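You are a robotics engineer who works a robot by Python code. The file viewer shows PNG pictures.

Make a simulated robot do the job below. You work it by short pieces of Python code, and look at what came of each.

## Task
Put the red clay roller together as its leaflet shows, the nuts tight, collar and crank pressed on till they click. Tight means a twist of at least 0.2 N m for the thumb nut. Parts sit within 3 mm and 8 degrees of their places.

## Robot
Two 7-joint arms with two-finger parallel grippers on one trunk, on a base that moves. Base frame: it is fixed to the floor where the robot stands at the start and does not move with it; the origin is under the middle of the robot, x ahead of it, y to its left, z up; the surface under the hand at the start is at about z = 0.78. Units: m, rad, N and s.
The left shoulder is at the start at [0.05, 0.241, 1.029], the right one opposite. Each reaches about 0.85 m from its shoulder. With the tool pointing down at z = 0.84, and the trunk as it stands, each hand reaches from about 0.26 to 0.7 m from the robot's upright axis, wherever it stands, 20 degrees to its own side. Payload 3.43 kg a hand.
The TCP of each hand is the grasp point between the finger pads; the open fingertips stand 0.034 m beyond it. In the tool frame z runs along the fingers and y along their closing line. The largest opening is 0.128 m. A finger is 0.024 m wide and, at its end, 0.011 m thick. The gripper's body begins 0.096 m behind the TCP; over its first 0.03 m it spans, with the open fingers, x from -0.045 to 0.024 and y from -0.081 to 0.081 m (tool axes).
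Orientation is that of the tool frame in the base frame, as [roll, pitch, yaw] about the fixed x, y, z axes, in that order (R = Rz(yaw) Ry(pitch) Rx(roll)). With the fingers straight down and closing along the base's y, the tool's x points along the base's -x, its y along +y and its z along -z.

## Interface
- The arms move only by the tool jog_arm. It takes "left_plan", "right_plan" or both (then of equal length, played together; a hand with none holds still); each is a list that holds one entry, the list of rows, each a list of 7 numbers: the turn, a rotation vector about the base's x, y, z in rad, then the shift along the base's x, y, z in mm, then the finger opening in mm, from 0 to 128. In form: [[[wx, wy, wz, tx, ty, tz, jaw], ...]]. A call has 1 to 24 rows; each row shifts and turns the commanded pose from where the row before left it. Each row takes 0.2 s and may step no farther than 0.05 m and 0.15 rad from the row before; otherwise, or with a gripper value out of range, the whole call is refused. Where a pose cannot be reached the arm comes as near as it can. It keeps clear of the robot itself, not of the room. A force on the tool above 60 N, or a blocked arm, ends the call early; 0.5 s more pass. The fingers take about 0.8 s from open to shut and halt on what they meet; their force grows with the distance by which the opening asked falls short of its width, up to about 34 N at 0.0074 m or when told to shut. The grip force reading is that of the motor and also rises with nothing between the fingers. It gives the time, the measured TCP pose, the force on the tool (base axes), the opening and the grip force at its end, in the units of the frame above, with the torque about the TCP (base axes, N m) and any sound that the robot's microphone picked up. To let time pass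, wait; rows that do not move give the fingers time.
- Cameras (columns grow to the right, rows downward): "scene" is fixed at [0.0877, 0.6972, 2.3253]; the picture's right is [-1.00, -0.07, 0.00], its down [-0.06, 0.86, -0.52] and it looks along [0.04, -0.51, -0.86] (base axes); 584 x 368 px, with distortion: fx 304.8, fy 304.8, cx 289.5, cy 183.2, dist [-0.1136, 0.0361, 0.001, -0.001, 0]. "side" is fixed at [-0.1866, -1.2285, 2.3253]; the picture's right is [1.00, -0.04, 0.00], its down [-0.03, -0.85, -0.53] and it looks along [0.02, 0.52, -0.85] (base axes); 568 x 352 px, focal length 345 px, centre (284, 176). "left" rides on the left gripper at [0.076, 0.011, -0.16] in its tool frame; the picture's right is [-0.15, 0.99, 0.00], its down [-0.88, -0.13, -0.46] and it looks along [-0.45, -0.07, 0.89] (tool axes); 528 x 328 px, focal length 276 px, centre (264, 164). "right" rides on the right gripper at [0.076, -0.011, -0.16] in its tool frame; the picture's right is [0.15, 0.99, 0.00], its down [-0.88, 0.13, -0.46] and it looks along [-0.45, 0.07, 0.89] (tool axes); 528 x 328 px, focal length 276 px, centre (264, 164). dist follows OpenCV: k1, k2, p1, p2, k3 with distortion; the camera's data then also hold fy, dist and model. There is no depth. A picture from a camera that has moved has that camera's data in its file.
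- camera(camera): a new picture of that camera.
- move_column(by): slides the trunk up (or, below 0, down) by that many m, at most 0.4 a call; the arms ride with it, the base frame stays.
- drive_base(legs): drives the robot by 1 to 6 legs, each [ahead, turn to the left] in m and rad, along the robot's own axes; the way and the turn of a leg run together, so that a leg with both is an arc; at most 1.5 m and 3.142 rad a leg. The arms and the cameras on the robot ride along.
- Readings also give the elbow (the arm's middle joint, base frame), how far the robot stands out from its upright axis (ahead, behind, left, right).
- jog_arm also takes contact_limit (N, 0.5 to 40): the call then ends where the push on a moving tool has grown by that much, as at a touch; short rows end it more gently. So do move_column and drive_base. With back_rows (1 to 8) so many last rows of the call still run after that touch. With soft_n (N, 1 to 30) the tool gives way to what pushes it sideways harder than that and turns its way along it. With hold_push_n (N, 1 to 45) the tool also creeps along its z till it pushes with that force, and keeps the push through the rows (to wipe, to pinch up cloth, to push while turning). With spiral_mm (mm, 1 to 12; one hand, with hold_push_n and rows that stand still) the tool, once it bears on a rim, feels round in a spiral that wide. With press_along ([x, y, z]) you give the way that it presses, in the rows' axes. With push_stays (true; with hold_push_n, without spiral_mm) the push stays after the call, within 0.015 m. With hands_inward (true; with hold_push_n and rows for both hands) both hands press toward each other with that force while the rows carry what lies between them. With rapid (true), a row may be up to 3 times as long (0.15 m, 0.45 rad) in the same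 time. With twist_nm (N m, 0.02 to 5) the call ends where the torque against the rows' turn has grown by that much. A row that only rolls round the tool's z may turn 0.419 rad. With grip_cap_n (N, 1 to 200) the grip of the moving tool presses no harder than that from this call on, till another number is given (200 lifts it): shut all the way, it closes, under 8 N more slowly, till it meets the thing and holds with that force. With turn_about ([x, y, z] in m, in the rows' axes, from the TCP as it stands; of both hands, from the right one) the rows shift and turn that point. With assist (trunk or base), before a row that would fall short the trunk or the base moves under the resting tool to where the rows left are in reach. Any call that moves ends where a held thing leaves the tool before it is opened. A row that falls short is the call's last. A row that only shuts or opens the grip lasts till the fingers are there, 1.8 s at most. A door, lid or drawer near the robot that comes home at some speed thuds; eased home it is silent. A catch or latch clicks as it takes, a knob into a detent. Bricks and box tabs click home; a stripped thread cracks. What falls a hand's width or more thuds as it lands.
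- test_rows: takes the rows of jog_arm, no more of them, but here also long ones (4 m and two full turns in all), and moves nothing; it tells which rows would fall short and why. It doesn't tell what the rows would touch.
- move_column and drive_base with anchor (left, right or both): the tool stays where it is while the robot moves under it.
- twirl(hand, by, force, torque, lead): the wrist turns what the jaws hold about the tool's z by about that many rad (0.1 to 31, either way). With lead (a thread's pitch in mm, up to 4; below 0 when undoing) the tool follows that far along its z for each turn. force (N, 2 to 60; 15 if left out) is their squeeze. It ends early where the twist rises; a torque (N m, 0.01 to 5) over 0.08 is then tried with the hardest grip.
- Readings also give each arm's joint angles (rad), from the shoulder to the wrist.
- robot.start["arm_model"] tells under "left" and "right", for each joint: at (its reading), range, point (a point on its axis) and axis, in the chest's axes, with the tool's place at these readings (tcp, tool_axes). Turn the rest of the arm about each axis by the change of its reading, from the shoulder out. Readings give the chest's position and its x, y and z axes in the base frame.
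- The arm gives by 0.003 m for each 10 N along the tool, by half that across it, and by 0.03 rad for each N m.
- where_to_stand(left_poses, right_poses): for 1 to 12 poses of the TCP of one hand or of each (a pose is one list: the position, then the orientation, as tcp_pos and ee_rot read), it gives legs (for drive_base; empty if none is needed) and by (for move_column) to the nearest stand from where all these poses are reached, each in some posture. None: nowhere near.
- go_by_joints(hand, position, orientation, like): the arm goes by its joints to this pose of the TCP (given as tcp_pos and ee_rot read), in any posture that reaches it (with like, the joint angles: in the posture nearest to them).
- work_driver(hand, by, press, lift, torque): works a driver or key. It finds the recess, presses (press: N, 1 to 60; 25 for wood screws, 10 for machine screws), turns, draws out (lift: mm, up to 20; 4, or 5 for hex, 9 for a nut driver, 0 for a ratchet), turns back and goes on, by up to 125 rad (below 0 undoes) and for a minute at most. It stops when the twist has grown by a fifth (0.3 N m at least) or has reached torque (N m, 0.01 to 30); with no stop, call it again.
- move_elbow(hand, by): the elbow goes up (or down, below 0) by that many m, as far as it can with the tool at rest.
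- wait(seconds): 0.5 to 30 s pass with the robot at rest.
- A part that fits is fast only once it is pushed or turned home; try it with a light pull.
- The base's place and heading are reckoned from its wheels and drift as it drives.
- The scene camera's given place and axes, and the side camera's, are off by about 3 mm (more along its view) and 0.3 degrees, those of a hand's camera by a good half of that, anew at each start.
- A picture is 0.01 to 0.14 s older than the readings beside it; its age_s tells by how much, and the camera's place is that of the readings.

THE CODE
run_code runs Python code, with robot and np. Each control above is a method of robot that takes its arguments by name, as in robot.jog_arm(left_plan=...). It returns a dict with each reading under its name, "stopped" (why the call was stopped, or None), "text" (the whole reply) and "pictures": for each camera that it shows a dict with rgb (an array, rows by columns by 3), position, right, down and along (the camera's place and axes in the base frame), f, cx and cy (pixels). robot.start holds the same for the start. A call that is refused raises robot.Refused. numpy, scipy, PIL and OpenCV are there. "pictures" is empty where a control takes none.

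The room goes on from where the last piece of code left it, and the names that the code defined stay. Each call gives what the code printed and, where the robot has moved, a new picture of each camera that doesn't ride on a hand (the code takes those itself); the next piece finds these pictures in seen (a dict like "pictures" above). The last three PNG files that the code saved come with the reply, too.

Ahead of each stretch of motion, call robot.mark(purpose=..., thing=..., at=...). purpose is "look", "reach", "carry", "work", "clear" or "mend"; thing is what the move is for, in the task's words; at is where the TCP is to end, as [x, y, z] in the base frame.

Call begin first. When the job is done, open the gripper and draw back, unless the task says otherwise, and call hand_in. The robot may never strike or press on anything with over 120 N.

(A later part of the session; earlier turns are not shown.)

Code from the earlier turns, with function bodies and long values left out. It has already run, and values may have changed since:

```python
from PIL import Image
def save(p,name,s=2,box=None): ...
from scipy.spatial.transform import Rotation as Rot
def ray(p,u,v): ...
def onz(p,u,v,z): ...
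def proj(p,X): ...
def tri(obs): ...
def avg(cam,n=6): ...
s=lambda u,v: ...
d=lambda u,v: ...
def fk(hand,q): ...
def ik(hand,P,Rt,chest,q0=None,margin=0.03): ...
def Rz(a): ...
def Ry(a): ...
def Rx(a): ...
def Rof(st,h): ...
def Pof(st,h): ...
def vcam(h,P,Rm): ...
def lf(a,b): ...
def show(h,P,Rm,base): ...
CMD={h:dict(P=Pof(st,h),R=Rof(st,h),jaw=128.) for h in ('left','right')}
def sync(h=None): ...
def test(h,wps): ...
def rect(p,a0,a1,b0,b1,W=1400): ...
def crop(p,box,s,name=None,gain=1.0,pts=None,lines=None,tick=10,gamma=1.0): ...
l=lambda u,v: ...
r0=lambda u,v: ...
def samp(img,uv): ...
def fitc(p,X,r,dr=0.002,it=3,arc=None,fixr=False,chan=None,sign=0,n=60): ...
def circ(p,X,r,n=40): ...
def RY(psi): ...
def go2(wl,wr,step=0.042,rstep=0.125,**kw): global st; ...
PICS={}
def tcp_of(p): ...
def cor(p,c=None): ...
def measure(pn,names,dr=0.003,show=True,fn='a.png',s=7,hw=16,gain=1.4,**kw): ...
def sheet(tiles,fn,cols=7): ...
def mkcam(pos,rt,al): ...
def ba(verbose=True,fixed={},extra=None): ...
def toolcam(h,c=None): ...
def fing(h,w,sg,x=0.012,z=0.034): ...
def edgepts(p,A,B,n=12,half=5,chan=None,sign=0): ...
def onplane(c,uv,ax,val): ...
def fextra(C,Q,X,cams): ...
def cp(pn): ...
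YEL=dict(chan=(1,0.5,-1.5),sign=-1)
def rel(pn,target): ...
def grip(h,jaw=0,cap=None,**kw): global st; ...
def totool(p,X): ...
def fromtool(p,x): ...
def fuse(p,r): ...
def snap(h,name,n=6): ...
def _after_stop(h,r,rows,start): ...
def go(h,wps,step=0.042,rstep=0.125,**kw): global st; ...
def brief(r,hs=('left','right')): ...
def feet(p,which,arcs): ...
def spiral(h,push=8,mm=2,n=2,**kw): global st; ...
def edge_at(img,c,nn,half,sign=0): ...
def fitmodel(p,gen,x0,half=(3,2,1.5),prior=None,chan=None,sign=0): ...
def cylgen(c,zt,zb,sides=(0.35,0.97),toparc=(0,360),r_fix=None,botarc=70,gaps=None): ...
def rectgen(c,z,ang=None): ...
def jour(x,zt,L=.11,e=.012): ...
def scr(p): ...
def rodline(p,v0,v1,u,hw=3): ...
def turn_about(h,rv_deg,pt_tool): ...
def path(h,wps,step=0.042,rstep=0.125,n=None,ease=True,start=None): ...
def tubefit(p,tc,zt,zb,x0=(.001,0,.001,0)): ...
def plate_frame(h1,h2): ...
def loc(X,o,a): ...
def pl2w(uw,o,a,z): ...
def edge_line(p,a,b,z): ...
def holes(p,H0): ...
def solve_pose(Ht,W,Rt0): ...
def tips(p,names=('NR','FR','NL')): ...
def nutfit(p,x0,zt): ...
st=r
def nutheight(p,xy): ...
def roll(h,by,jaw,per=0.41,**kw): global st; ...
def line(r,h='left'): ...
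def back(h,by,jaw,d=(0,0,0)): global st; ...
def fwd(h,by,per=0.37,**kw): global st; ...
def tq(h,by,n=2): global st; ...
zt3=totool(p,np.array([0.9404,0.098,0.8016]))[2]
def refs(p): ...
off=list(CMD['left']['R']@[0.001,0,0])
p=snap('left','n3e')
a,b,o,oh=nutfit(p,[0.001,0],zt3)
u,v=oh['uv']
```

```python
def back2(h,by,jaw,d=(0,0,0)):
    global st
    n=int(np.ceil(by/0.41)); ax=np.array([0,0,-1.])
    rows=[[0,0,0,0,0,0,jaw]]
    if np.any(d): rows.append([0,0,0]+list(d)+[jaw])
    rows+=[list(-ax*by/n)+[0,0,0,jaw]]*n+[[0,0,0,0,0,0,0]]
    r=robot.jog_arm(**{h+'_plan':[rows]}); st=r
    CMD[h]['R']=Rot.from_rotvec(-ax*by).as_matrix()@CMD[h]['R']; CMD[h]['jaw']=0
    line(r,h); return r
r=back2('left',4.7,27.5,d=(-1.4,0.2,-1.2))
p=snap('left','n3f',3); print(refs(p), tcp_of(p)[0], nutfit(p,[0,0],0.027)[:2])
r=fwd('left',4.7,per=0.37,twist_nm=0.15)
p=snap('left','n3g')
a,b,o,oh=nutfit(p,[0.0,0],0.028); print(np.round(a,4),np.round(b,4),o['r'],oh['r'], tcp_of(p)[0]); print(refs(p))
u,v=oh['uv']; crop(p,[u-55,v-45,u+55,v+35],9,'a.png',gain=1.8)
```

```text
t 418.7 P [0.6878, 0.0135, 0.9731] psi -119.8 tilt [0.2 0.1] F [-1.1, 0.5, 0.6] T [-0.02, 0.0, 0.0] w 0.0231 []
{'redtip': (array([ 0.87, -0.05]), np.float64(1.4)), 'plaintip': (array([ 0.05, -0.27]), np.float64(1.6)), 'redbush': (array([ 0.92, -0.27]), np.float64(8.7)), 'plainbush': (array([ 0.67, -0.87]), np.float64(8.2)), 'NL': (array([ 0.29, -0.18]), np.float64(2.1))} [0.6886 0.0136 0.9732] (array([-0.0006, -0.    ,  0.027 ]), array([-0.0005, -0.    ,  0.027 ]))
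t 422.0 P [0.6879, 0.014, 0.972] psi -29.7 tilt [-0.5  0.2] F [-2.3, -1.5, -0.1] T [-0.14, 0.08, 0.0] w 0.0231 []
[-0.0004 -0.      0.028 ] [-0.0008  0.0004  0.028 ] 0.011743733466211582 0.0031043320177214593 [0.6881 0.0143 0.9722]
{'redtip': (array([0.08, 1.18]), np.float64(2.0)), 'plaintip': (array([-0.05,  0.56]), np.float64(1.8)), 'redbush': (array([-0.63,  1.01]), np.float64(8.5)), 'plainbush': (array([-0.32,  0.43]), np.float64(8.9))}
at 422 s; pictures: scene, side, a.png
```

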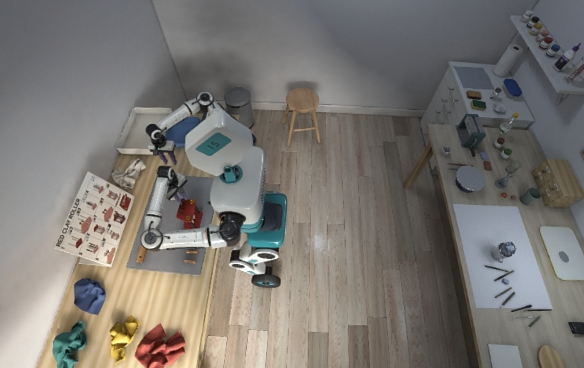

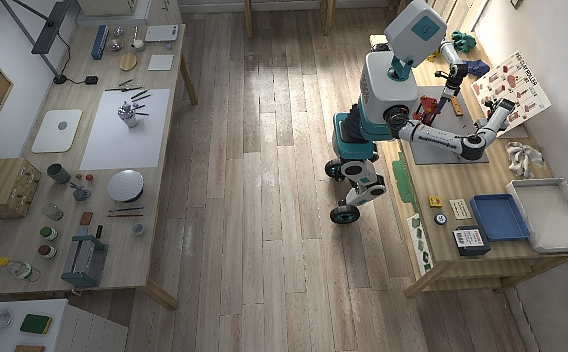

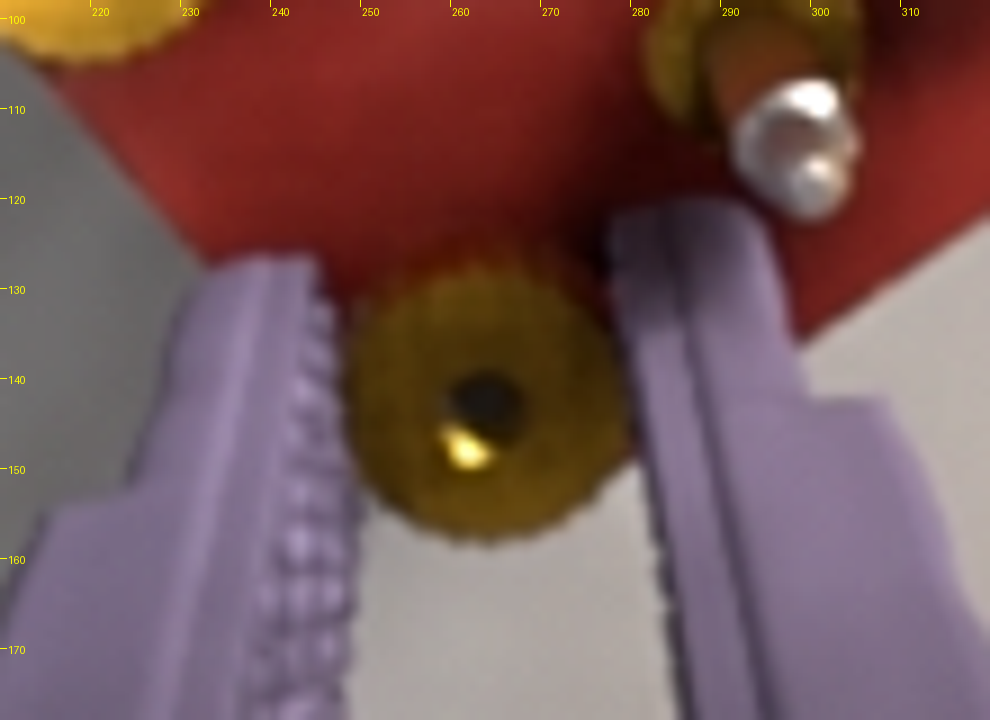

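```python
for k in range(3):
    r=back2('left',4.7,27.5,d=(-0.4,-0.2,0.3) if k==0 else (0,0,0))
    if r['stopped']: break
    r=fwd('left',4.7,per=0.37 if k<2 else 0.3,twist_nm=0.15)
    if r['stopped']: break
p=snap('left','n3h')
a,b,o,oh=nutfit(p,[0.0,0],0.029); print(np.round(a,4),np.round(b,4),o['r'],oh['r'], tcp_of(p)[0]); print(refs(p))
u,v=oh['uv']; crop(p,[u-55,v-45,u+55,v+35],9,'a.png',gain=2.2)
```

```text
t 426.3 P [0.6879, 0.0132, 0.9736] psi -119.8 tilt [ 0.2 -0.2] F [-0.2, -0.1, 0.1] T [-0.02, 0.01, 0.02] w 0.0231 []
t 429.3 P [0.6879, 0.0123, 0.9742] psi -29.1 tilt [-0.   0.3] F [1.9, -0.5, -0.4] T [-0.01, 0.01, 0.01] w 0.0231 []
t 433.1 P [0.6878, 0.0127, 0.9743] psi -119.8 tilt [0.3 0.1] F [0.9, -0.6, -0.5] T [0.02, 0.0, 0.04] w 0.0231 []
t 436.6 P [0.6886, 0.0139, 0.9739] psi -29.1 tilt [-0.2  0.3] F [-0.9, -0.9, -2.8] T [-0.05, 0.0, 0.01] w 0.023 []
t 441.2 P [0.6874, 0.0132, 0.974] psi -119.5 tilt [ 0.4 -0.1] F [0.9, 0.1, -0.1] T [-0.01, 0.01, 0.03] w 0.023 []
t 445.3 P [0.6879, 0.0132, 0.9732] psi -29.0 tilt [-0.2  0.2] F [-1.0, 0.2, 0.9] T [0.02, -0.06, -0.03] w 0.023 []
[0.0003 0.0003 0.029 ] [0.0001 0.0003 0.029 ] 0.011630455630095847 0.0032702553552126593 [0.6879 0.0139 0.9731]
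{'redtip': (array([-0.1 ,  0.73]), np.float64(1.9)), 'plaintip': (array([-0.16,  0.27]), np.float64(1.9)), 'redbush': (array([-0.82,  0.54]), np.float64(8.5)), 'plainbush': (array([-0.49, -0.02]), np.float64(8.9))}
at 445 s; pictures: scene, side, a.png
```

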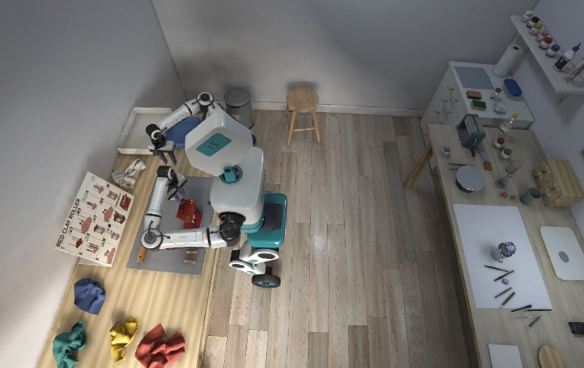

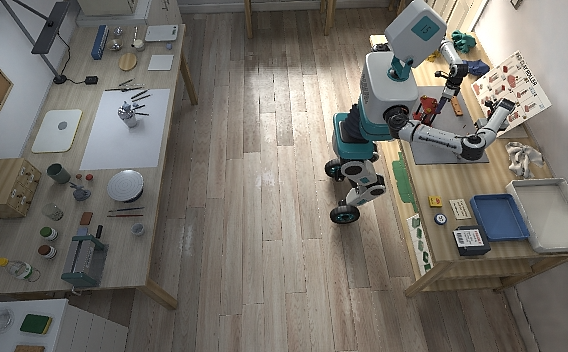

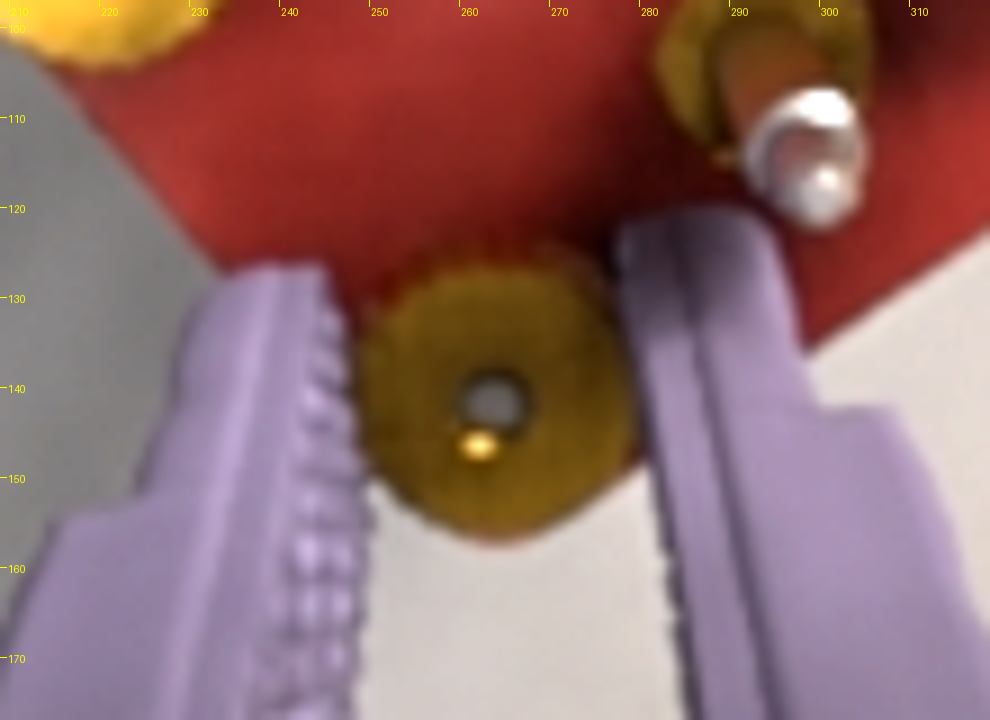

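```python
for k in range(2):
    r=back2('left',4.7,27.5,d=(0,0,-1.0) if k==0 else (0,0,0))
    if r['stopped']: break
    r=fwd('left',4.7,per=0.25,twist_nm=0.15)
    if r['stopped']: break
p=snap('left','n3i')
a,b,o,oh=nutfit(p,[0.0,0],0.029); print(np.round(a,4),np.round(b,4),o['r'],oh['r'], tcp_of(p)[0])
u,v=oh['uv']; crop(p,[u-55,v-45,u+55,v+35],9,'a.png',gain=1.8)
```

```text
t 450.4 P [0.6867, 0.0133, 0.974] psi -119.8 tilt [ 0.2 -0. ] F [0.6, 0.4, 3.7] T [0.06, 0.07, 0.0] w 0.023 []
t 454.3 P [0.6889, 0.0142, 0.9732] psi 14.1 tilt [-0.3 -0.1] F [-2.1, -0.8, 0.0] T [0.01, 0.01, -0.17] w 0.023 ['stopped in row 18 (left hand): the torque grew by the amount asked; the commanded pose is now the measured one']
[ 0.0012 -0.0001  0.029 ] [ 0.0002 -0.0003  0.029 ] 0.011648394880914948 0.002675438722772823 [0.6891 0.0139 0.9737]
at 454 s; pictures: scene, side, a.png
```

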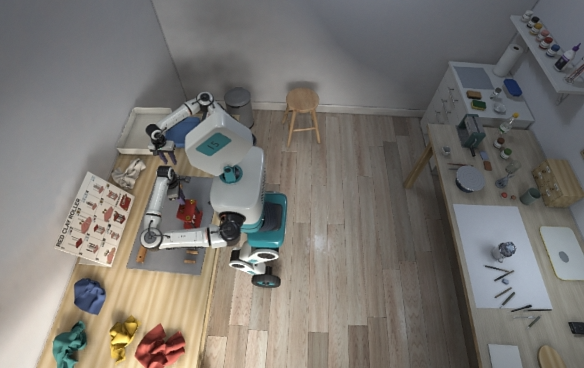

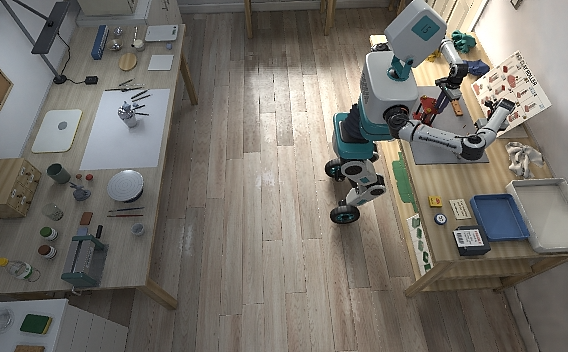

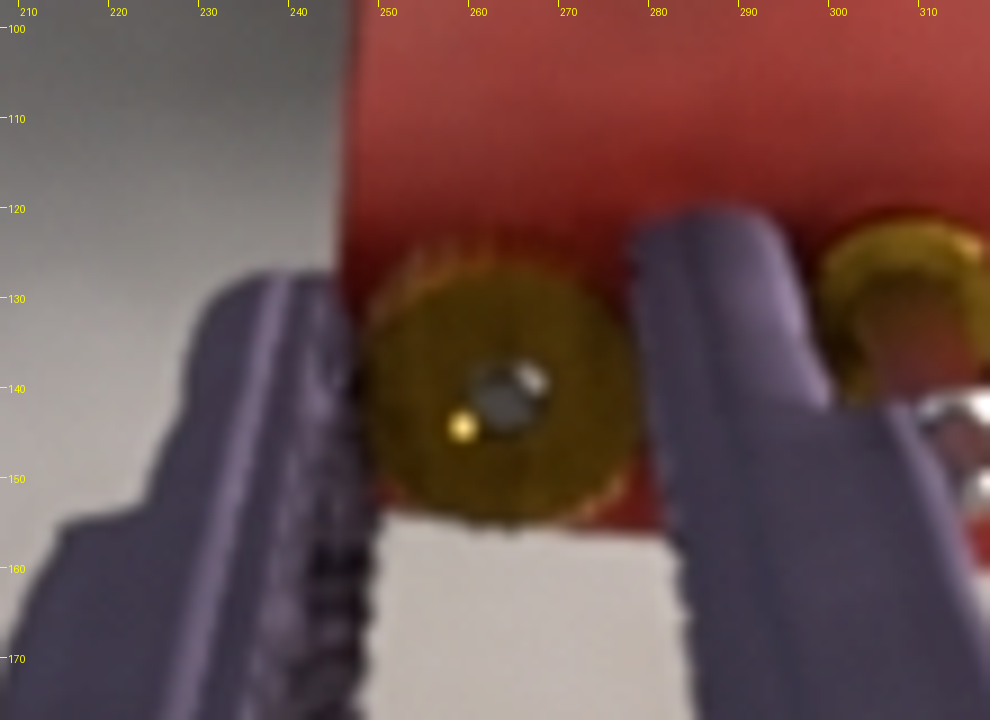

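```python
r=fwd('left',0.45,per=0.041,twist_nm=0.52)
```

```text
t 457.6 P [0.6894, 0.0144, 0.9733] psi -11.1 tilt [ 0.  -0.3] F [0.4, -1.6, 0.6] T [-0.07, 0.0, 0.16] w 0.0235 []
at 458 s; pictures: scene, side
```

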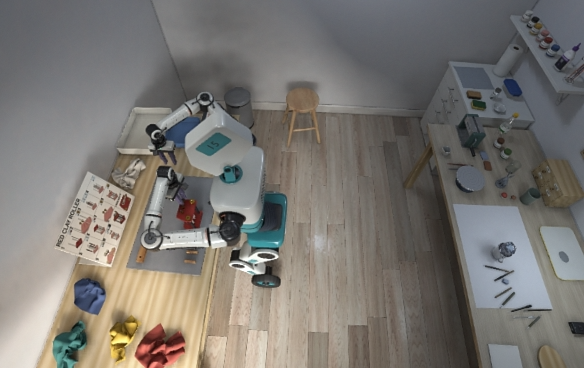

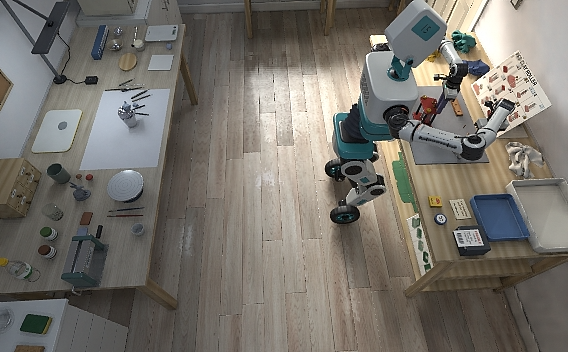

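```python
T=tq('left',0.24,n=4)
for i in range(3):
    if T>=0.28: break
    T=tq('left',0.07)
```

```text
t 458.6 P [0.6892, 0.0142, 0.9734] psi -24.6 tilt [-0.  -0.2] F [-1.2, -2.9, -0.7] T [-0.02, -0.02, 0.18] w 0.0233 []
t 459.2 P [0.6892, 0.0143, 0.9734] psi -28.9 tilt [-0.1  0. ] F [-0.1, 0.9, 0.1] T [-0.04, 0.02, 0.12] w 0.0232 []
t 459.9 P [0.6894, 0.0142, 0.9733] psi -33.0 tilt [-0.2  0.1] F [-1.7, -0.2, -0.8] T [0.0, 0.02, 0.1] w 0.0233 []
t 460.5 P [0.689, 0.0131, 0.9724] psi -36.8 tilt [-0.2 -0.1] F [-0.6, -0.4, 0.1] T [0.0, 0.03, 0.15] w 0.0233 []
at 460 s; pictures: scene, side
```

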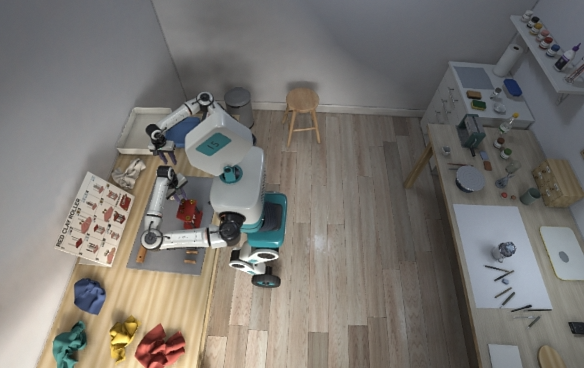

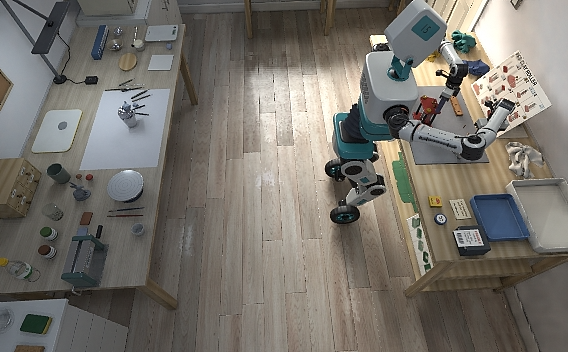

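```python
by=np.radians(145+37); n=int(np.ceil(by/0.41))
rows=[[0,0,0,0,0,0,27.5]]+[[0,0,by/n,0,0,0,27.5]]*n+[[0,0,0,-0.5,-0.3,-5.3,27.5]]+[[0,0,0,0,0,0,27.5]]+[[0,0,0,0,0,0,0]]
r=robot.jog_arm(left_plan=[rows]); st=r; psi=line(r); CMD['left']['R']=RY(psi)
r=fwd('left',0.5,per=0.05,twist_nm=0.33)
```

```text
t 463.8 P [0.6881, 0.013, 0.968] psi 144.6 tilt [0.1 0. ] F [0.1, -0.3, 0.4] T [-0.01, 0.01, 0.04] w 0.0232 []
t 466.9 P [0.6883, 0.0141, 0.9695] psi 116.6 tilt [-0.1 -0.3] F [-0.2, 0.2, 0.7] T [0.09, -0.13, 0.22] w 0.0236 []
at 467 s; pictures: scene, side
```

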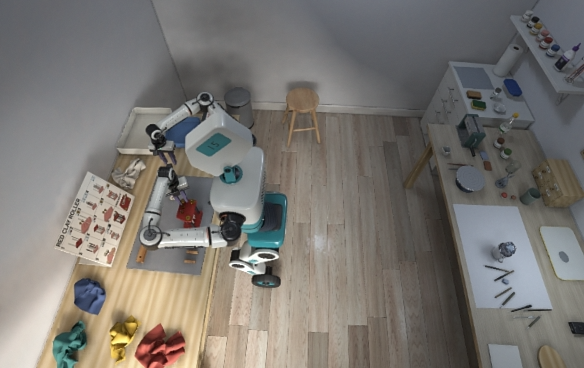

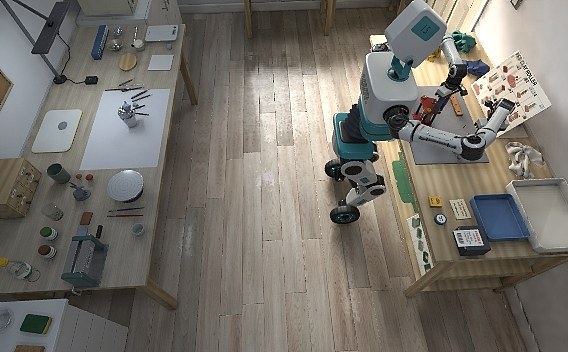

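```python
for i in range(6):
    T=tq('left',0.09)
    if T>=0.29: break
```

```text
t 467.5 P [0.6883, 0.0143, 0.9695] psi 111.5 tilt [ 0.  -0.1] F [-0.1, 0.6, -0.3] T [-0.01, 0.0, 0.19] w 0.0235 []
t 468.4 P [0.6884, 0.014, 0.9695] psi 106.4 tilt [-0.1 -0. ] F [-0.1, 0.9, 0.5] T [0.09, -0.02, 0.12] w 0.0234 []
t 469.1 P [0.6885, 0.0136, 0.9696] psi 101.1 tilt [0. 0.] F [0.4, 0.0, 0.6] T [0.04, -0.02, 0.1] w 0.0233 []
t 469.8 P [0.6884, 0.0136, 0.9696] psi 96.1 tilt [ 0.  -0.1] F [0.1, 0.2, -0.4] T [-0.02, 0.0, 0.21] w 0.0233 []
t 470.5 P [0.6884, 0.0137, 0.9695] psi 91.2 tilt [ 0.  -0.2] F [-1.2, 0.2, 2.3] T [0.03, 0.02, 0.28] w 0.0233 []
t 471.3 P [0.6884, 0.0138, 0.9694] psi 85.7 tilt [-0.  -0.2] F [0.3, -1.0, -0.4] T [-0.04, -0.02, 0.17] w 0.0234 []
at 471 s; pictures: scene, side
```

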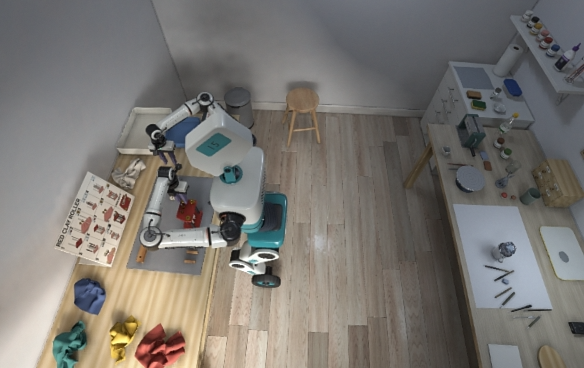

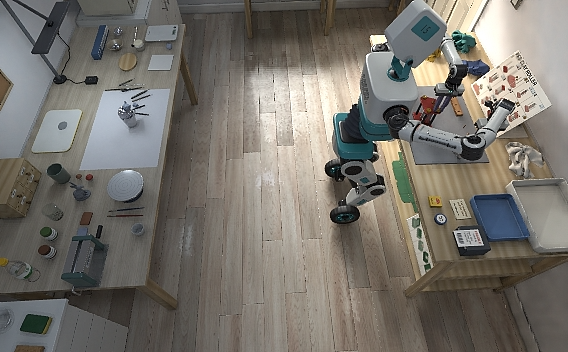

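```python
CMD['left']['P']=np.array([0.6884,0.0135,0.9686]); CMD['left']['R']=RY(85.7)
print(CMD)
test('left',[((0.6884,0.0135,1.02),RY(86),42),((0.64,0.15,1.02),RY(90),42),((0.622,0.2012,0.96),RY(90),42),((0.622,0.2012,0.825),RY(90),42),((0.622,0.2012,1.0),RY(90),0),((0.6812,0.0748,1.0),RY(90),0),((0.6812,0.0748,0.97),RY(90),0)])
test('right',[((0.8174,-0.0715,0.9),RY(-90),42),((0.8174,-0.0715,0.825),RY(-90),42),((0.80,-0.07,1.03),RY(-90),0)])
for nm in ('n3a','n3c','n2c','n2l','n1a','n1b','n2a'):
    c=cor(PICS[nm])
    for g,X in (('gL',[0.622,0.2012,0.797]),('gR',[0.8174,-0.0715,0.797])):
        uv=proj(c,np.array(X))[0]
        if 15<uv[0]<513 and 12<uv[1]<225:
            o=fitc(c,X,.0042,dr=.002,chan=(1,1,1),sign=1,it=4)
            if o: print(nm,g,np.round(uv),np.round(o['X'],4),round(o['r'],4))
```

```text
{'left': {'P': array([0.6884, 0.0135, 0.9686]), 'R': array([[-0.075 , -0.9972, -0.    ],
       [-0.9972,  0.075 ,  0.    ],
       [ 0.    ,  0.    , -1.    ]]), 'jaw': 0}, 'right': {'P': array([ 0.82, -0.22,  0.97]), 'R': array([[-0.,  1.,  0.],
       [ 1.,  0.,  0.],
       [ 0.,  0., -1.]]), 'jaw': 42}}
every row is in reach
every row is in reach
n3a gR [495. 156.] [ 0.818  -0.0701  0.797 ] 0.0039
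n3c gR [389.  80.] [ 0.815  -0.0712  0.797 ] 0.0037
n2c gR [424.  55.] [ 0.8167 -0.0711  0.797 ] 0.0038
n2l gL [287. 220.] [0.629  0.1999 0.797 ] 0.0089
n2l gR [92. 33.] [ 0.8175 -0.0714  0.797 ] 0.004
n1a gL [192. 121.] [0.621  0.2021 0.797 ] 0.004
n1b gL [198. 133.] [0.621  0.2021 0.797 ] 0.004
n2a gL [288. 223.] [0.6216 0.201  0.797 ] 0.0038
at 471 s; pictures: scene, side
```

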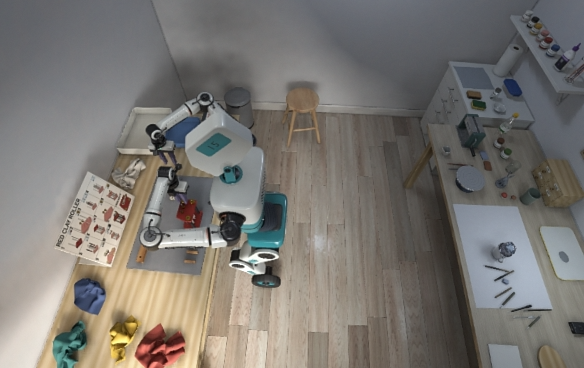

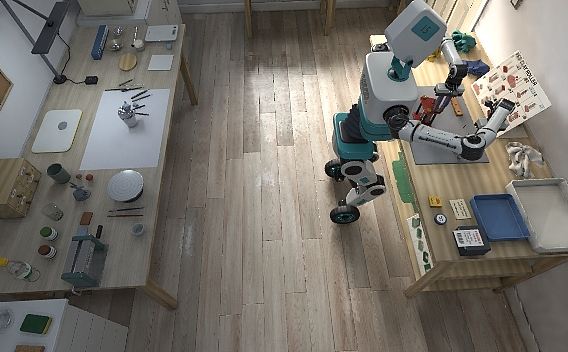

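```python
robot.mark(purpose='clear',thing='third thumb nut',at=[0.6884,0.0135,1.015])
r=go('left',[(None,None,34,2),((0.6884,0.0135,1.015),RY(86),40,2)])
robot.mark(purpose='reach',thing='the two white gears',at=[0.6215,0.2015,0.826])
r=go2([((0.668,0.075,1.03),RY(88),42,2),((0.635,0.17,1.005),RY(90),42,3),((0.6215,0.2015,0.93),RY(90),42,2),((0.6215,0.2015,0.86),RY(90),42,3)],
      [((0.82,-0.20,0.97),RY(-90),42,2),((0.8185,-0.115,0.935),RY(-90),42,3),((0.8174,-0.075,0.89),RY(-90),42,2),((0.8174,-0.0713,0.86),RY(-90),42,3)])
pl=snap('left','gLa'); pr=snap('right','gRa')
W=Image.new('RGB',(1600,700)); 
for i,(p,X) in enumerate(((pl,[0.6215,0.2015,0.797]),(pr,[0.8174,-0.0713,0.797]))):
    c=cor(p); o=fitc(c,X,.004,dr=.002,chan=(1,1,1),sign=1,it=4); print(np.round(o['X'],4),o['r'],totool(p,o['X']),tcp_of(p)[0])
    u,v=o['uv']; W.paste(crop(p,[u-40,v-35,u+40,v+35],10,gain=1.2,pts=[o['uv']]),(800*i,0))
W.save('a.png')
W=Image.new('RGB',(1056,1312))
for i,q in enumerate((pl,pr)): W.paste(crop(q,[0,0,528,328],2,tick=0),(0,656*i))
W.save('b.png')
```

```text
t 473.2 stopped: None
  left P [0.688, 0.0115, 1.014] rpy [3.141, -0.003, -1.646] F [-0.3, 1.0, 0.7] T [0.01, 0.02, -0.03] w 0.0405 g 0.0
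  > left joints allow a turn about the tool's z of: [2.967, -4.014]
  err mm [-0.4 -2.  -1. ] deg [-0.17  0.05 -0.31]
t 475.8 stopped: None
  left P [0.6211, 0.2023, 0.8593] rpy [-3.14, -0.007, -1.58] F [0.4, -0.2, -0.6] T [0.01, -0.02, -0.03] w 0.0425 g 0.0
  right P [0.8155, -0.069, 0.86] rpy [3.139, -0.001, 1.567] F [0.1, 0.0, 0.9] T [-0.05, 0.05, 0.0] w 0.0416 g 0.0
  > left joints allow a turn about the tool's z of: [2.793, -3.142]
  > right joints allow a turn about the tool's z of: [3.491, -2.443]
  err left [-0.4  0.8 -0.7] deg [-0.4  -0.09 -0.53]
  err right [-1.9  2.3  0. ] deg [ 0.06 -0.15 -0.22]
[0.6216 0.202  0.797 ] 0.00421484163892285 [ 0.0008 -0.0003  0.0623] [0.6212 0.2031 0.8593]
[ 0.8168 -0.0714  0.797 ] 0.003867535971133095 [-0.0018  0.0014  0.0638] [ 0.8152 -0.0697  0.8608]
at 476 s; pictures: scene, side, a.png, b.png
```

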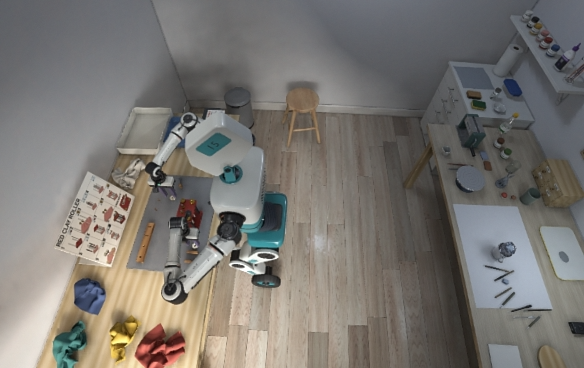

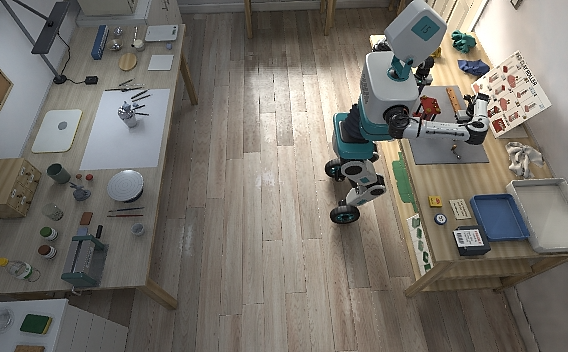

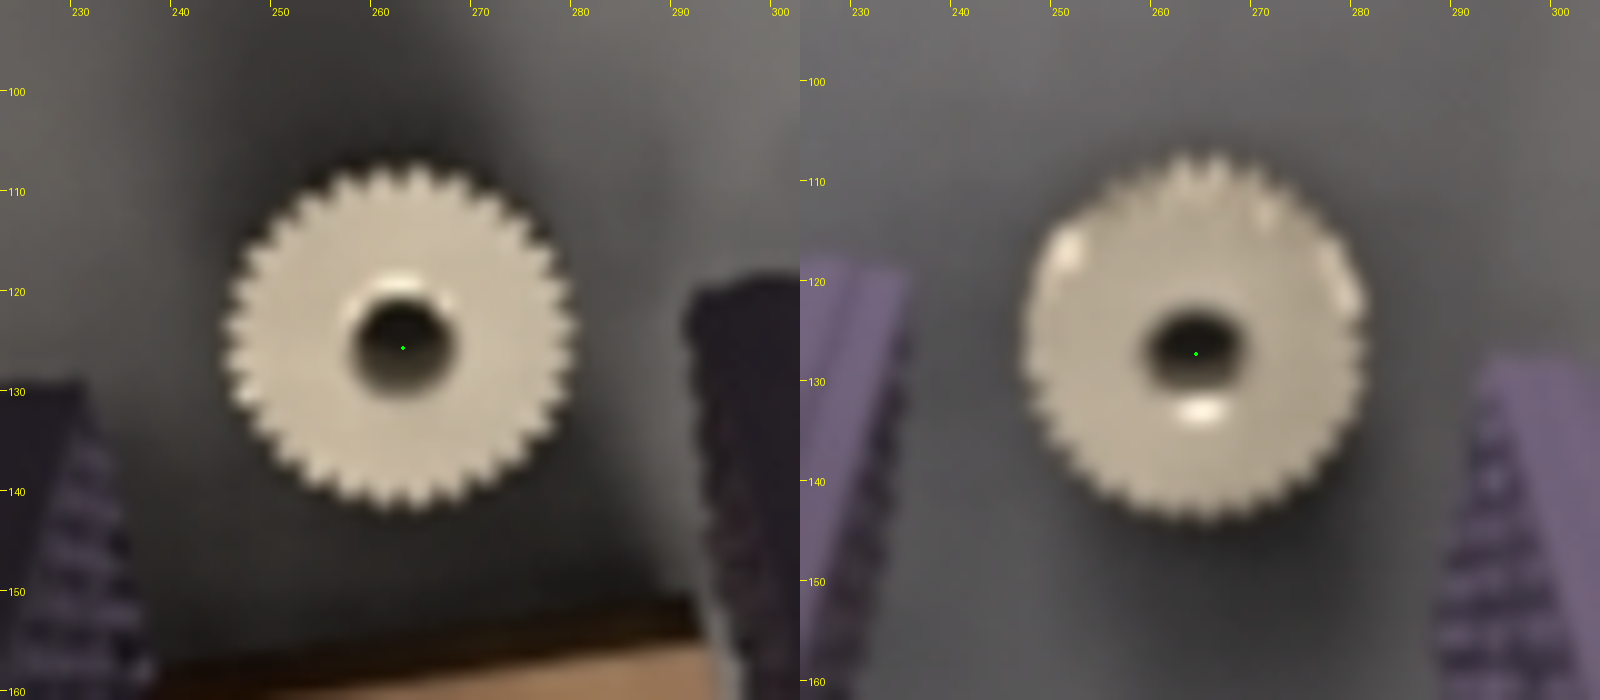

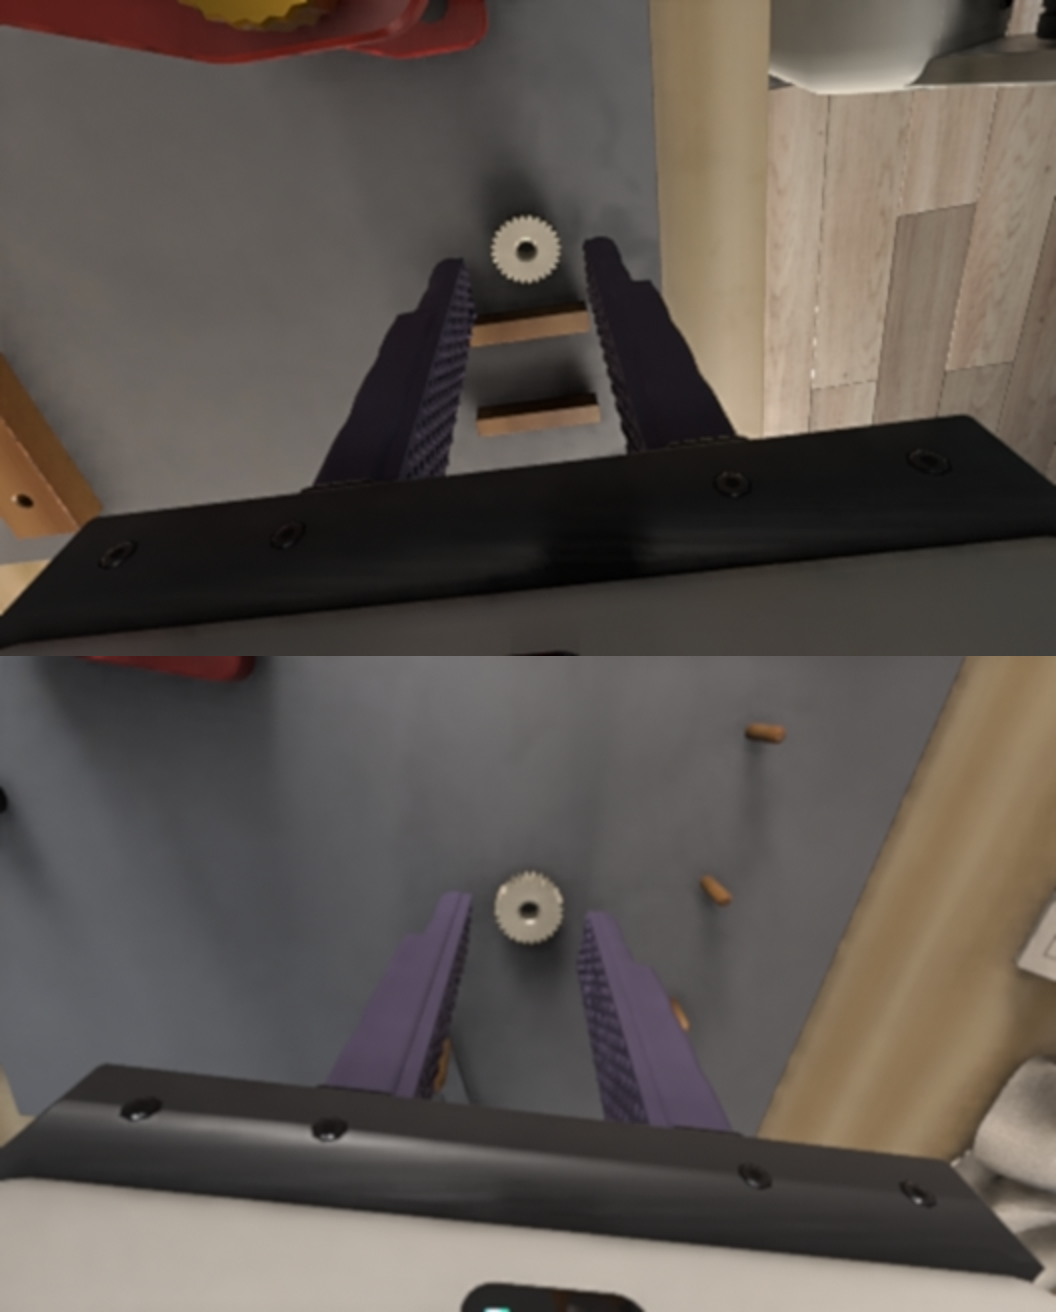

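```python
WH=dict(chan=(1,1,1),sign=1)
obs=[]
for nm in ('n1a','n1b','n1c','n2a','gLa'):
    c=cor(PICS[nm]); o=fitc(c,[0.6213,0.2018,0.797],.004,dr=.002,it=4,**WH); obs.append((c,*o['uv']))
print(tri(obs))
r=go2([((0.6217,0.2015,0.8247),RY(90),42,3)],[((0.8173,-0.0716,0.8247),RY(-90),42,3)])
r=robot.jog_arm(left_plan=[[[0]*7]],right_plan=[[[0]*7]],grip_cap_n=200); st=r; brief(r)
CMD['left']['jaw']=0;CMD['right']['jaw']=0
pl=snap('left','gLb'); pr=snap('right','gRb')
def gearfit(p,zt,x0=(0,0)):
    c=cor(p); X=fromtool(p,[x0[0],x0[1],zt])
    oh=fitc(c,X,.0042,dr=.002,it=4,**WH); oo=fitc(c,oh['X'],.0138,dr=.002,it=3,chan=(1,1,1),sign=-1,arc=None)
    return totool(p,oh['X']),totool(p,oo['X']),oh,oo
W=Image.new('RGB',(1600,700)); 
for i,p in enumerate((pl,pr)):
    zt=tcp_of(p)[0][2]-0.7975
    a,b,oh,oo=gearfit(p,zt); print(np.round(a,4),np.round(b,4),oh['r'],oo['r'],tcp_of(p)[0])
    u,v=oh['uv']; W.paste(crop(p,[u-40,v-35,u+40,v+35],10,gain=1.2,pts=[oh['uv'],oo['uv']]),(800*i,0))
W.save('a.png')
```

```text
(array([0.6213, 0.2015, 0.7977]), [array([ 0.2, -0.1]), array([ 0.2, -0.2]), array([-0.6, -0.2]), array([-0.5,  0.6]), array([ 0.3, -0.3])])
t 476.9 stopped: None
  left P [0.6213, 0.2026, 0.8232] rpy [-3.14, -0.007, -1.58] F [0.2, 0.4, -0.7] T [0.03, -0.01, -0.01] w 0.0425 g 0.1
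  right P [0.8166, -0.0699, 0.8252] rpy [3.14, -0.001, 1.569] F [-1.2, 0.2, 0.1] T [0.0, -0.01, -0.02] w 0.0416 g 0.1
  > left joints allow a turn about the tool's z of: [2.793, -3.142]
  > right joints allow a turn about the tool's z of: [3.491, -2.443]
  err left [-0.4  1.1 -1.5] deg [-0.4  -0.09 -0.53]
  err right [-0.7  1.7  0.5] deg [ 0.06 -0.09 -0.1 ]
t 477.9 stopped: None
  left P [0.6212, 0.2026, 0.8233] rpy [-3.14, -0.007, -1.58] F [-0.18, 0.1, 0.12] T [-0.02, -0.02, 0.02] w 0.0257 g 34.3
  right P [0.8139, -0.0712, 0.8251] rpy [3.139, -0.001, 1.569] F [0.03, 0.13, -0.15] T [0.0, -0.03, 0.0] w 0.0254 g 34.0
  > left joints allow a turn about the tool's z of: [2.793, -3.142]
  > right joints allow a turn about the tool's z of: [3.491, -2.443]
[0.0001 0.0002 0.0258] [0.0005 0.0003 0.0258] 0.0044603025310185115 0.014016998779909385 [0.622  0.2026 0.8233]
[-0.0012 -0.0002  0.0272] [-0.0033  0.0002  0.0272] 0.0039969132744260265 0.012904403936632202 [ 0.814  -0.0706  0.8247]
at 478 s; pictures: scene, side, a.png
```

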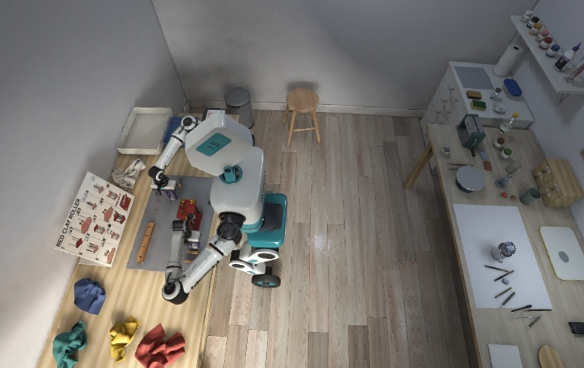

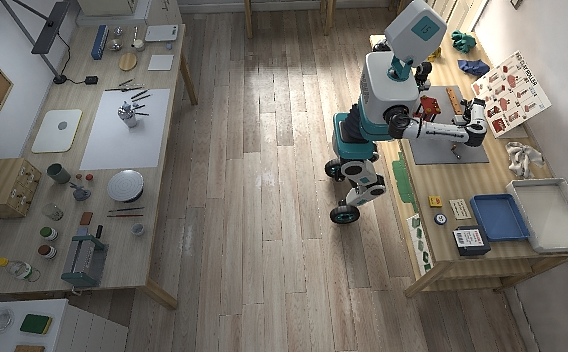

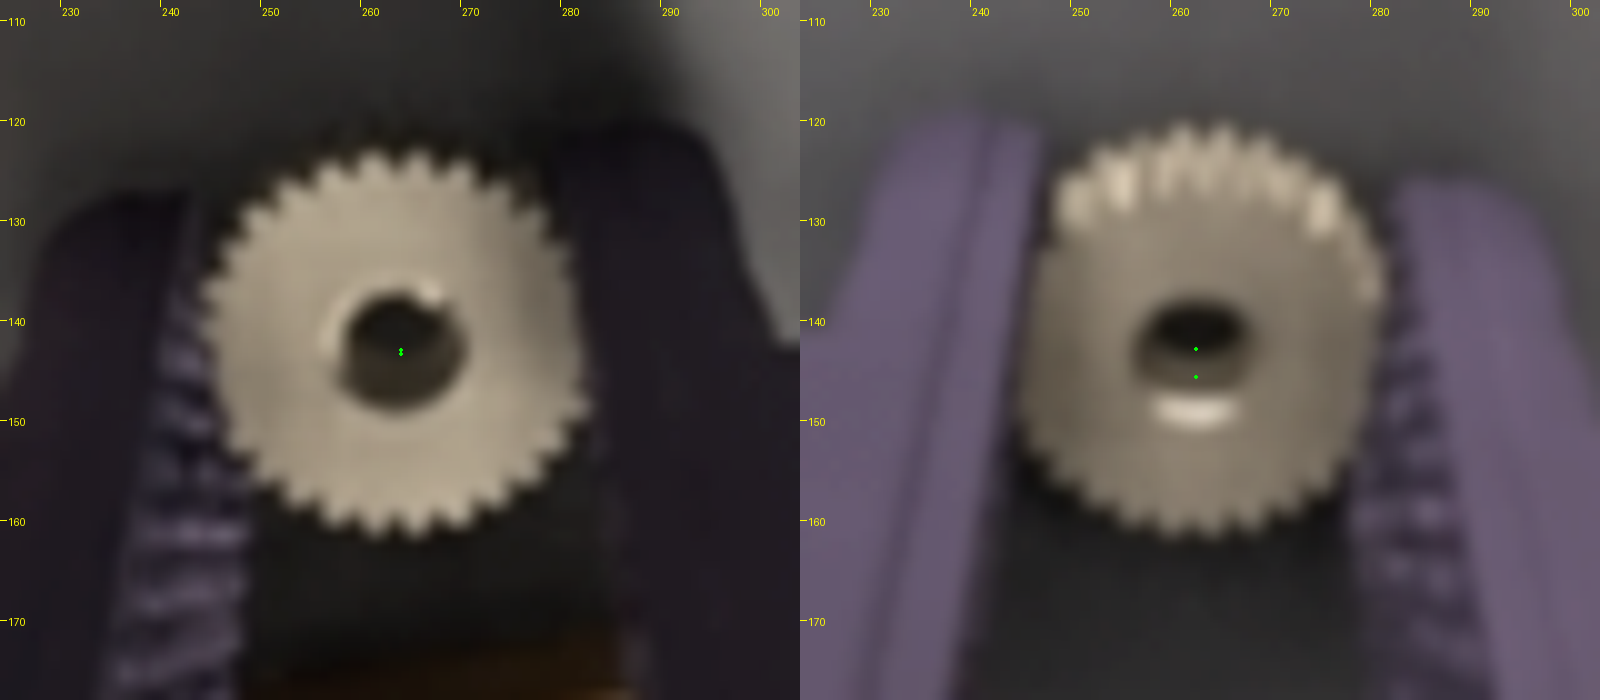

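```python
robot.mark(purpose='carry',thing='first white gear',at=[0.6812,0.0748,0.972])
r=go('left',[((0.623,0.200,0.92),RY(90),0,3),((0.635,0.175,0.99),RY(90),0,2),((0.668,0.10,1.012),RY(90),0,3),((0.6812,0.0748,1.005),RY(90),0,2),((0.6812,0.0748,0.995),RY(90),0,2)])
p=snap('left','gLc')
a,b,oh,oo=gearfit(p,0.0258); print(np.round(a,4),np.round(b,4),oh['r'],oo['r'],tcp_of(p))
def refs2(p,names=('redtip','redbush','FR','NR','NL','plaintip')):
    c=cor(p); out={}
    D={'redtip':((0.6809,0.0466,0.9713),.0018,dict(dr=.0012,chan=(1,1,1),sign=-1)),'plaintip':((0.6812,0.0748,0.9548),.0018,dict(dr=.0012,chan=(1,1,1),sign=-1)),
       'redbush':((0.6809,0.0466,0.936),.0084,dict(dr=.0015,**YEL)),'NL':((0.6391,0.1078,0.9436),.0021,dict(dr=.0014,chan=(1,1,1),sign=-1)),
       'FR':((0.6887,0.0136,0.9436),.0021,dict(dr=.0014,chan=(1,1,1),sign=-1)),'NR':((0.6386,0.014,0.9436),.0021,dict(dr=.0014,chan=(1,1,1),sign=-1))}
    for nm in names:
        X,rr,kw=D[nm]; o2=fitc(c,X,rr,it=4,**kw)
        if o2: out[nm]=(np.round((o2['X']-X)[:2]*1000,2).tolist(),round(float(o2['r'])*1000,1))
    return out
print(refs2(p)); print('gear bottom',np.round((fromtool(p,[a[0],a[1],0.0348])-[0.6812,0.0748,0.9548])*1000,2))
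u,v=oh['uv']; crop(p,[u-60,v-110,u+70,v+25],7,'a.png',gain=1.3,pts=proj(cor(p),np.array([[0.6812,0.0748,0.9548],[0.6809,0.0466,0.9713],[0.6887,0.0136,0.9436],[0.6386,0.014,0.9436]])))
```

```text
t 480.6 stopped: None
  left P [0.682, 0.0753, 0.995] rpy [-3.14, -0.007, -1.58] F [-0.1, 0.0, -0.7] T [0.01, 0.01, -0.02] w 0.0257 g 34.3
  > left joints allow a turn about the tool's z of: [2.967, -3.84]
  err mm [0.8 0.5 0. ] deg [-0.4  -0.09 -0.53]
[0.0001 0.0002 0.0258] [0.0005 0.0001 0.0258] 0.004348337244881738 0.01373498338604449 (array([0.6817, 0.0751, 0.9946]), array([[-0.0083, -1.    ,  0.0017],
       [-0.9999,  0.0083, -0.006 ],
       [ 0.0059, -0.0018, -1.    ]]))
{'redtip': ([0.74, 0.96], 1.0), 'redbush': ([1.22, -0.11], 8.0), 'FR': ([0.74, 0.28], 2.0), 'NR': ([0.99, 0.45], 2.1), 'NL': ([0.67, 0.17], 1.4), 'plaintip': ([-0.24, 0.75], 2.3)}
gear bottom [ 0.37 -0.02  4.98]
at 481 s; pictures: scene, side, a.png
```

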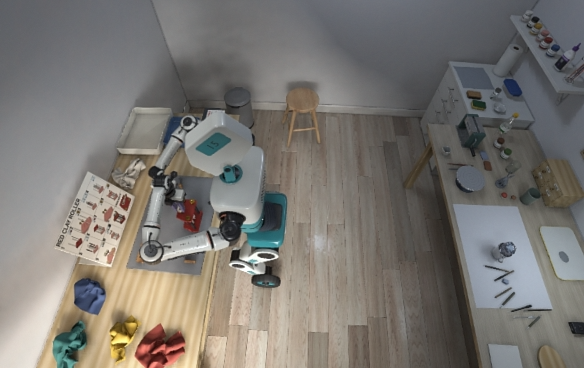

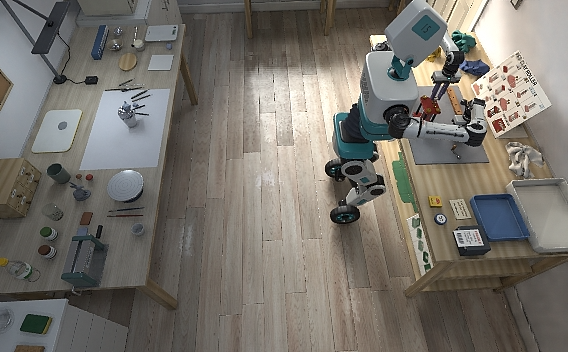

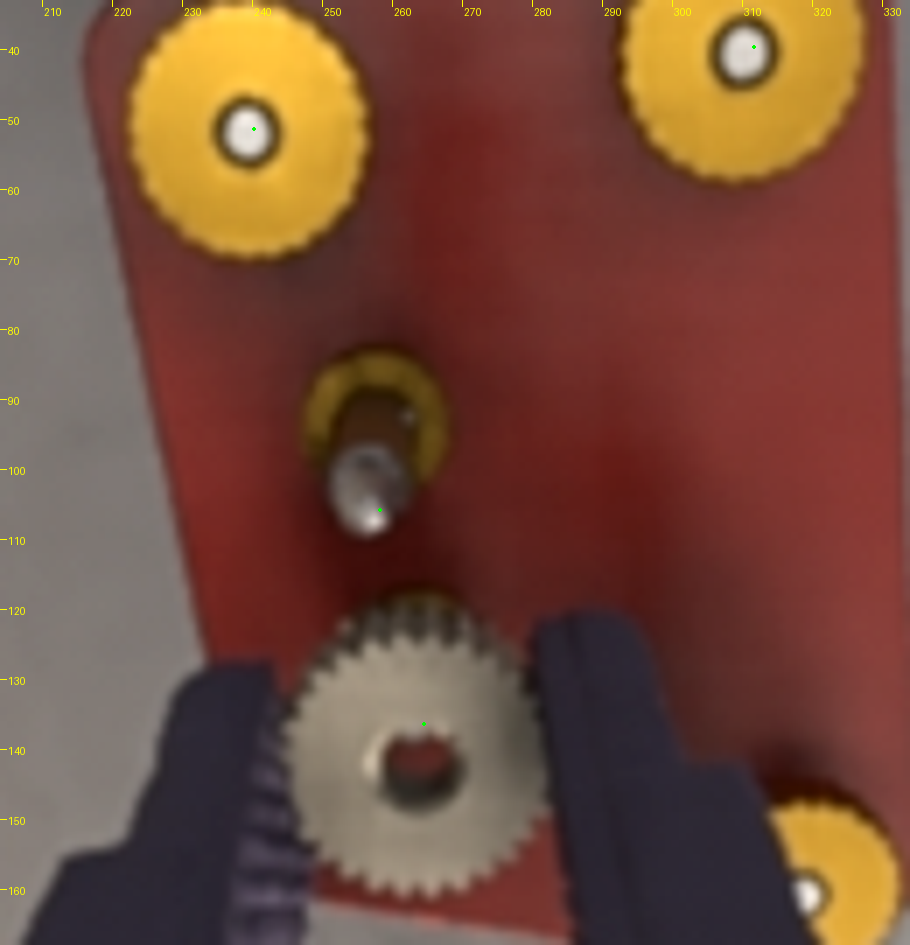

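```python
r=go('left',[((0.6816,0.0751,0.985),RY(90),0,3),((0.6816,0.0751,0.967),RY(90),0,9)],contact_limit=2.5)
p=snap('left','gLd')
a,b,oh,oo=gearfit(p,0.0258); print(np.round(a,4),np.round(b,4),oh['r'],oo['r'],tcp_of(p)[0])
print(refs2(p)); print('gear bottom',np.round((fromtool(p,[0.0002,0.0002,0.0348])-[0.6812,0.0748,0.936])*1000,2))
u,v=oh['uv']; crop(p,[u-50,v-60,u+50,v+25],9,'a.png',gain=1.3)
```

```text
t 483.6 stopped: stopped in row 12 (left hand): the force on the tool changed by as much as was asked; the commanded pose now lies on the row's line, as far along as the tool got
  left P [0.6816, 0.0737, 0.9709] rpy [-3.14, -0.006, -1.579] F [-0.9, -0.1, 0.7] T [-0.02, -0.01, 0.0] w 0.0257 g 34.4
  > left joints allow a turn about the tool's z of: [2.967, -3.142]
  err mm [ 0.  -1.4  0. ] deg [-0.34 -0.09 -0.47]
[0.0005 0.0002 0.0258] [ 0.0006 -0.0004  0.0258] 0.005042900411177365 0.013885758997242884 [0.6819 0.0741 0.97  ]
{'redtip': ([0.39, -0.86], 1.9), 'redbush': ([-0.29, -0.2], 9.3), 'FR': ([-0.33, -0.77], 2.1), 'NR': ([-0.02, -0.73], 2.1), 'NL': ([-0.03, -1.08], 1.6), 'plaintip': ([0.25, -1.99], 1.2)}
gear bottom [ 0.58 -1.06 -0.75]
at 484 s; pictures: scene, side, a.png
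```

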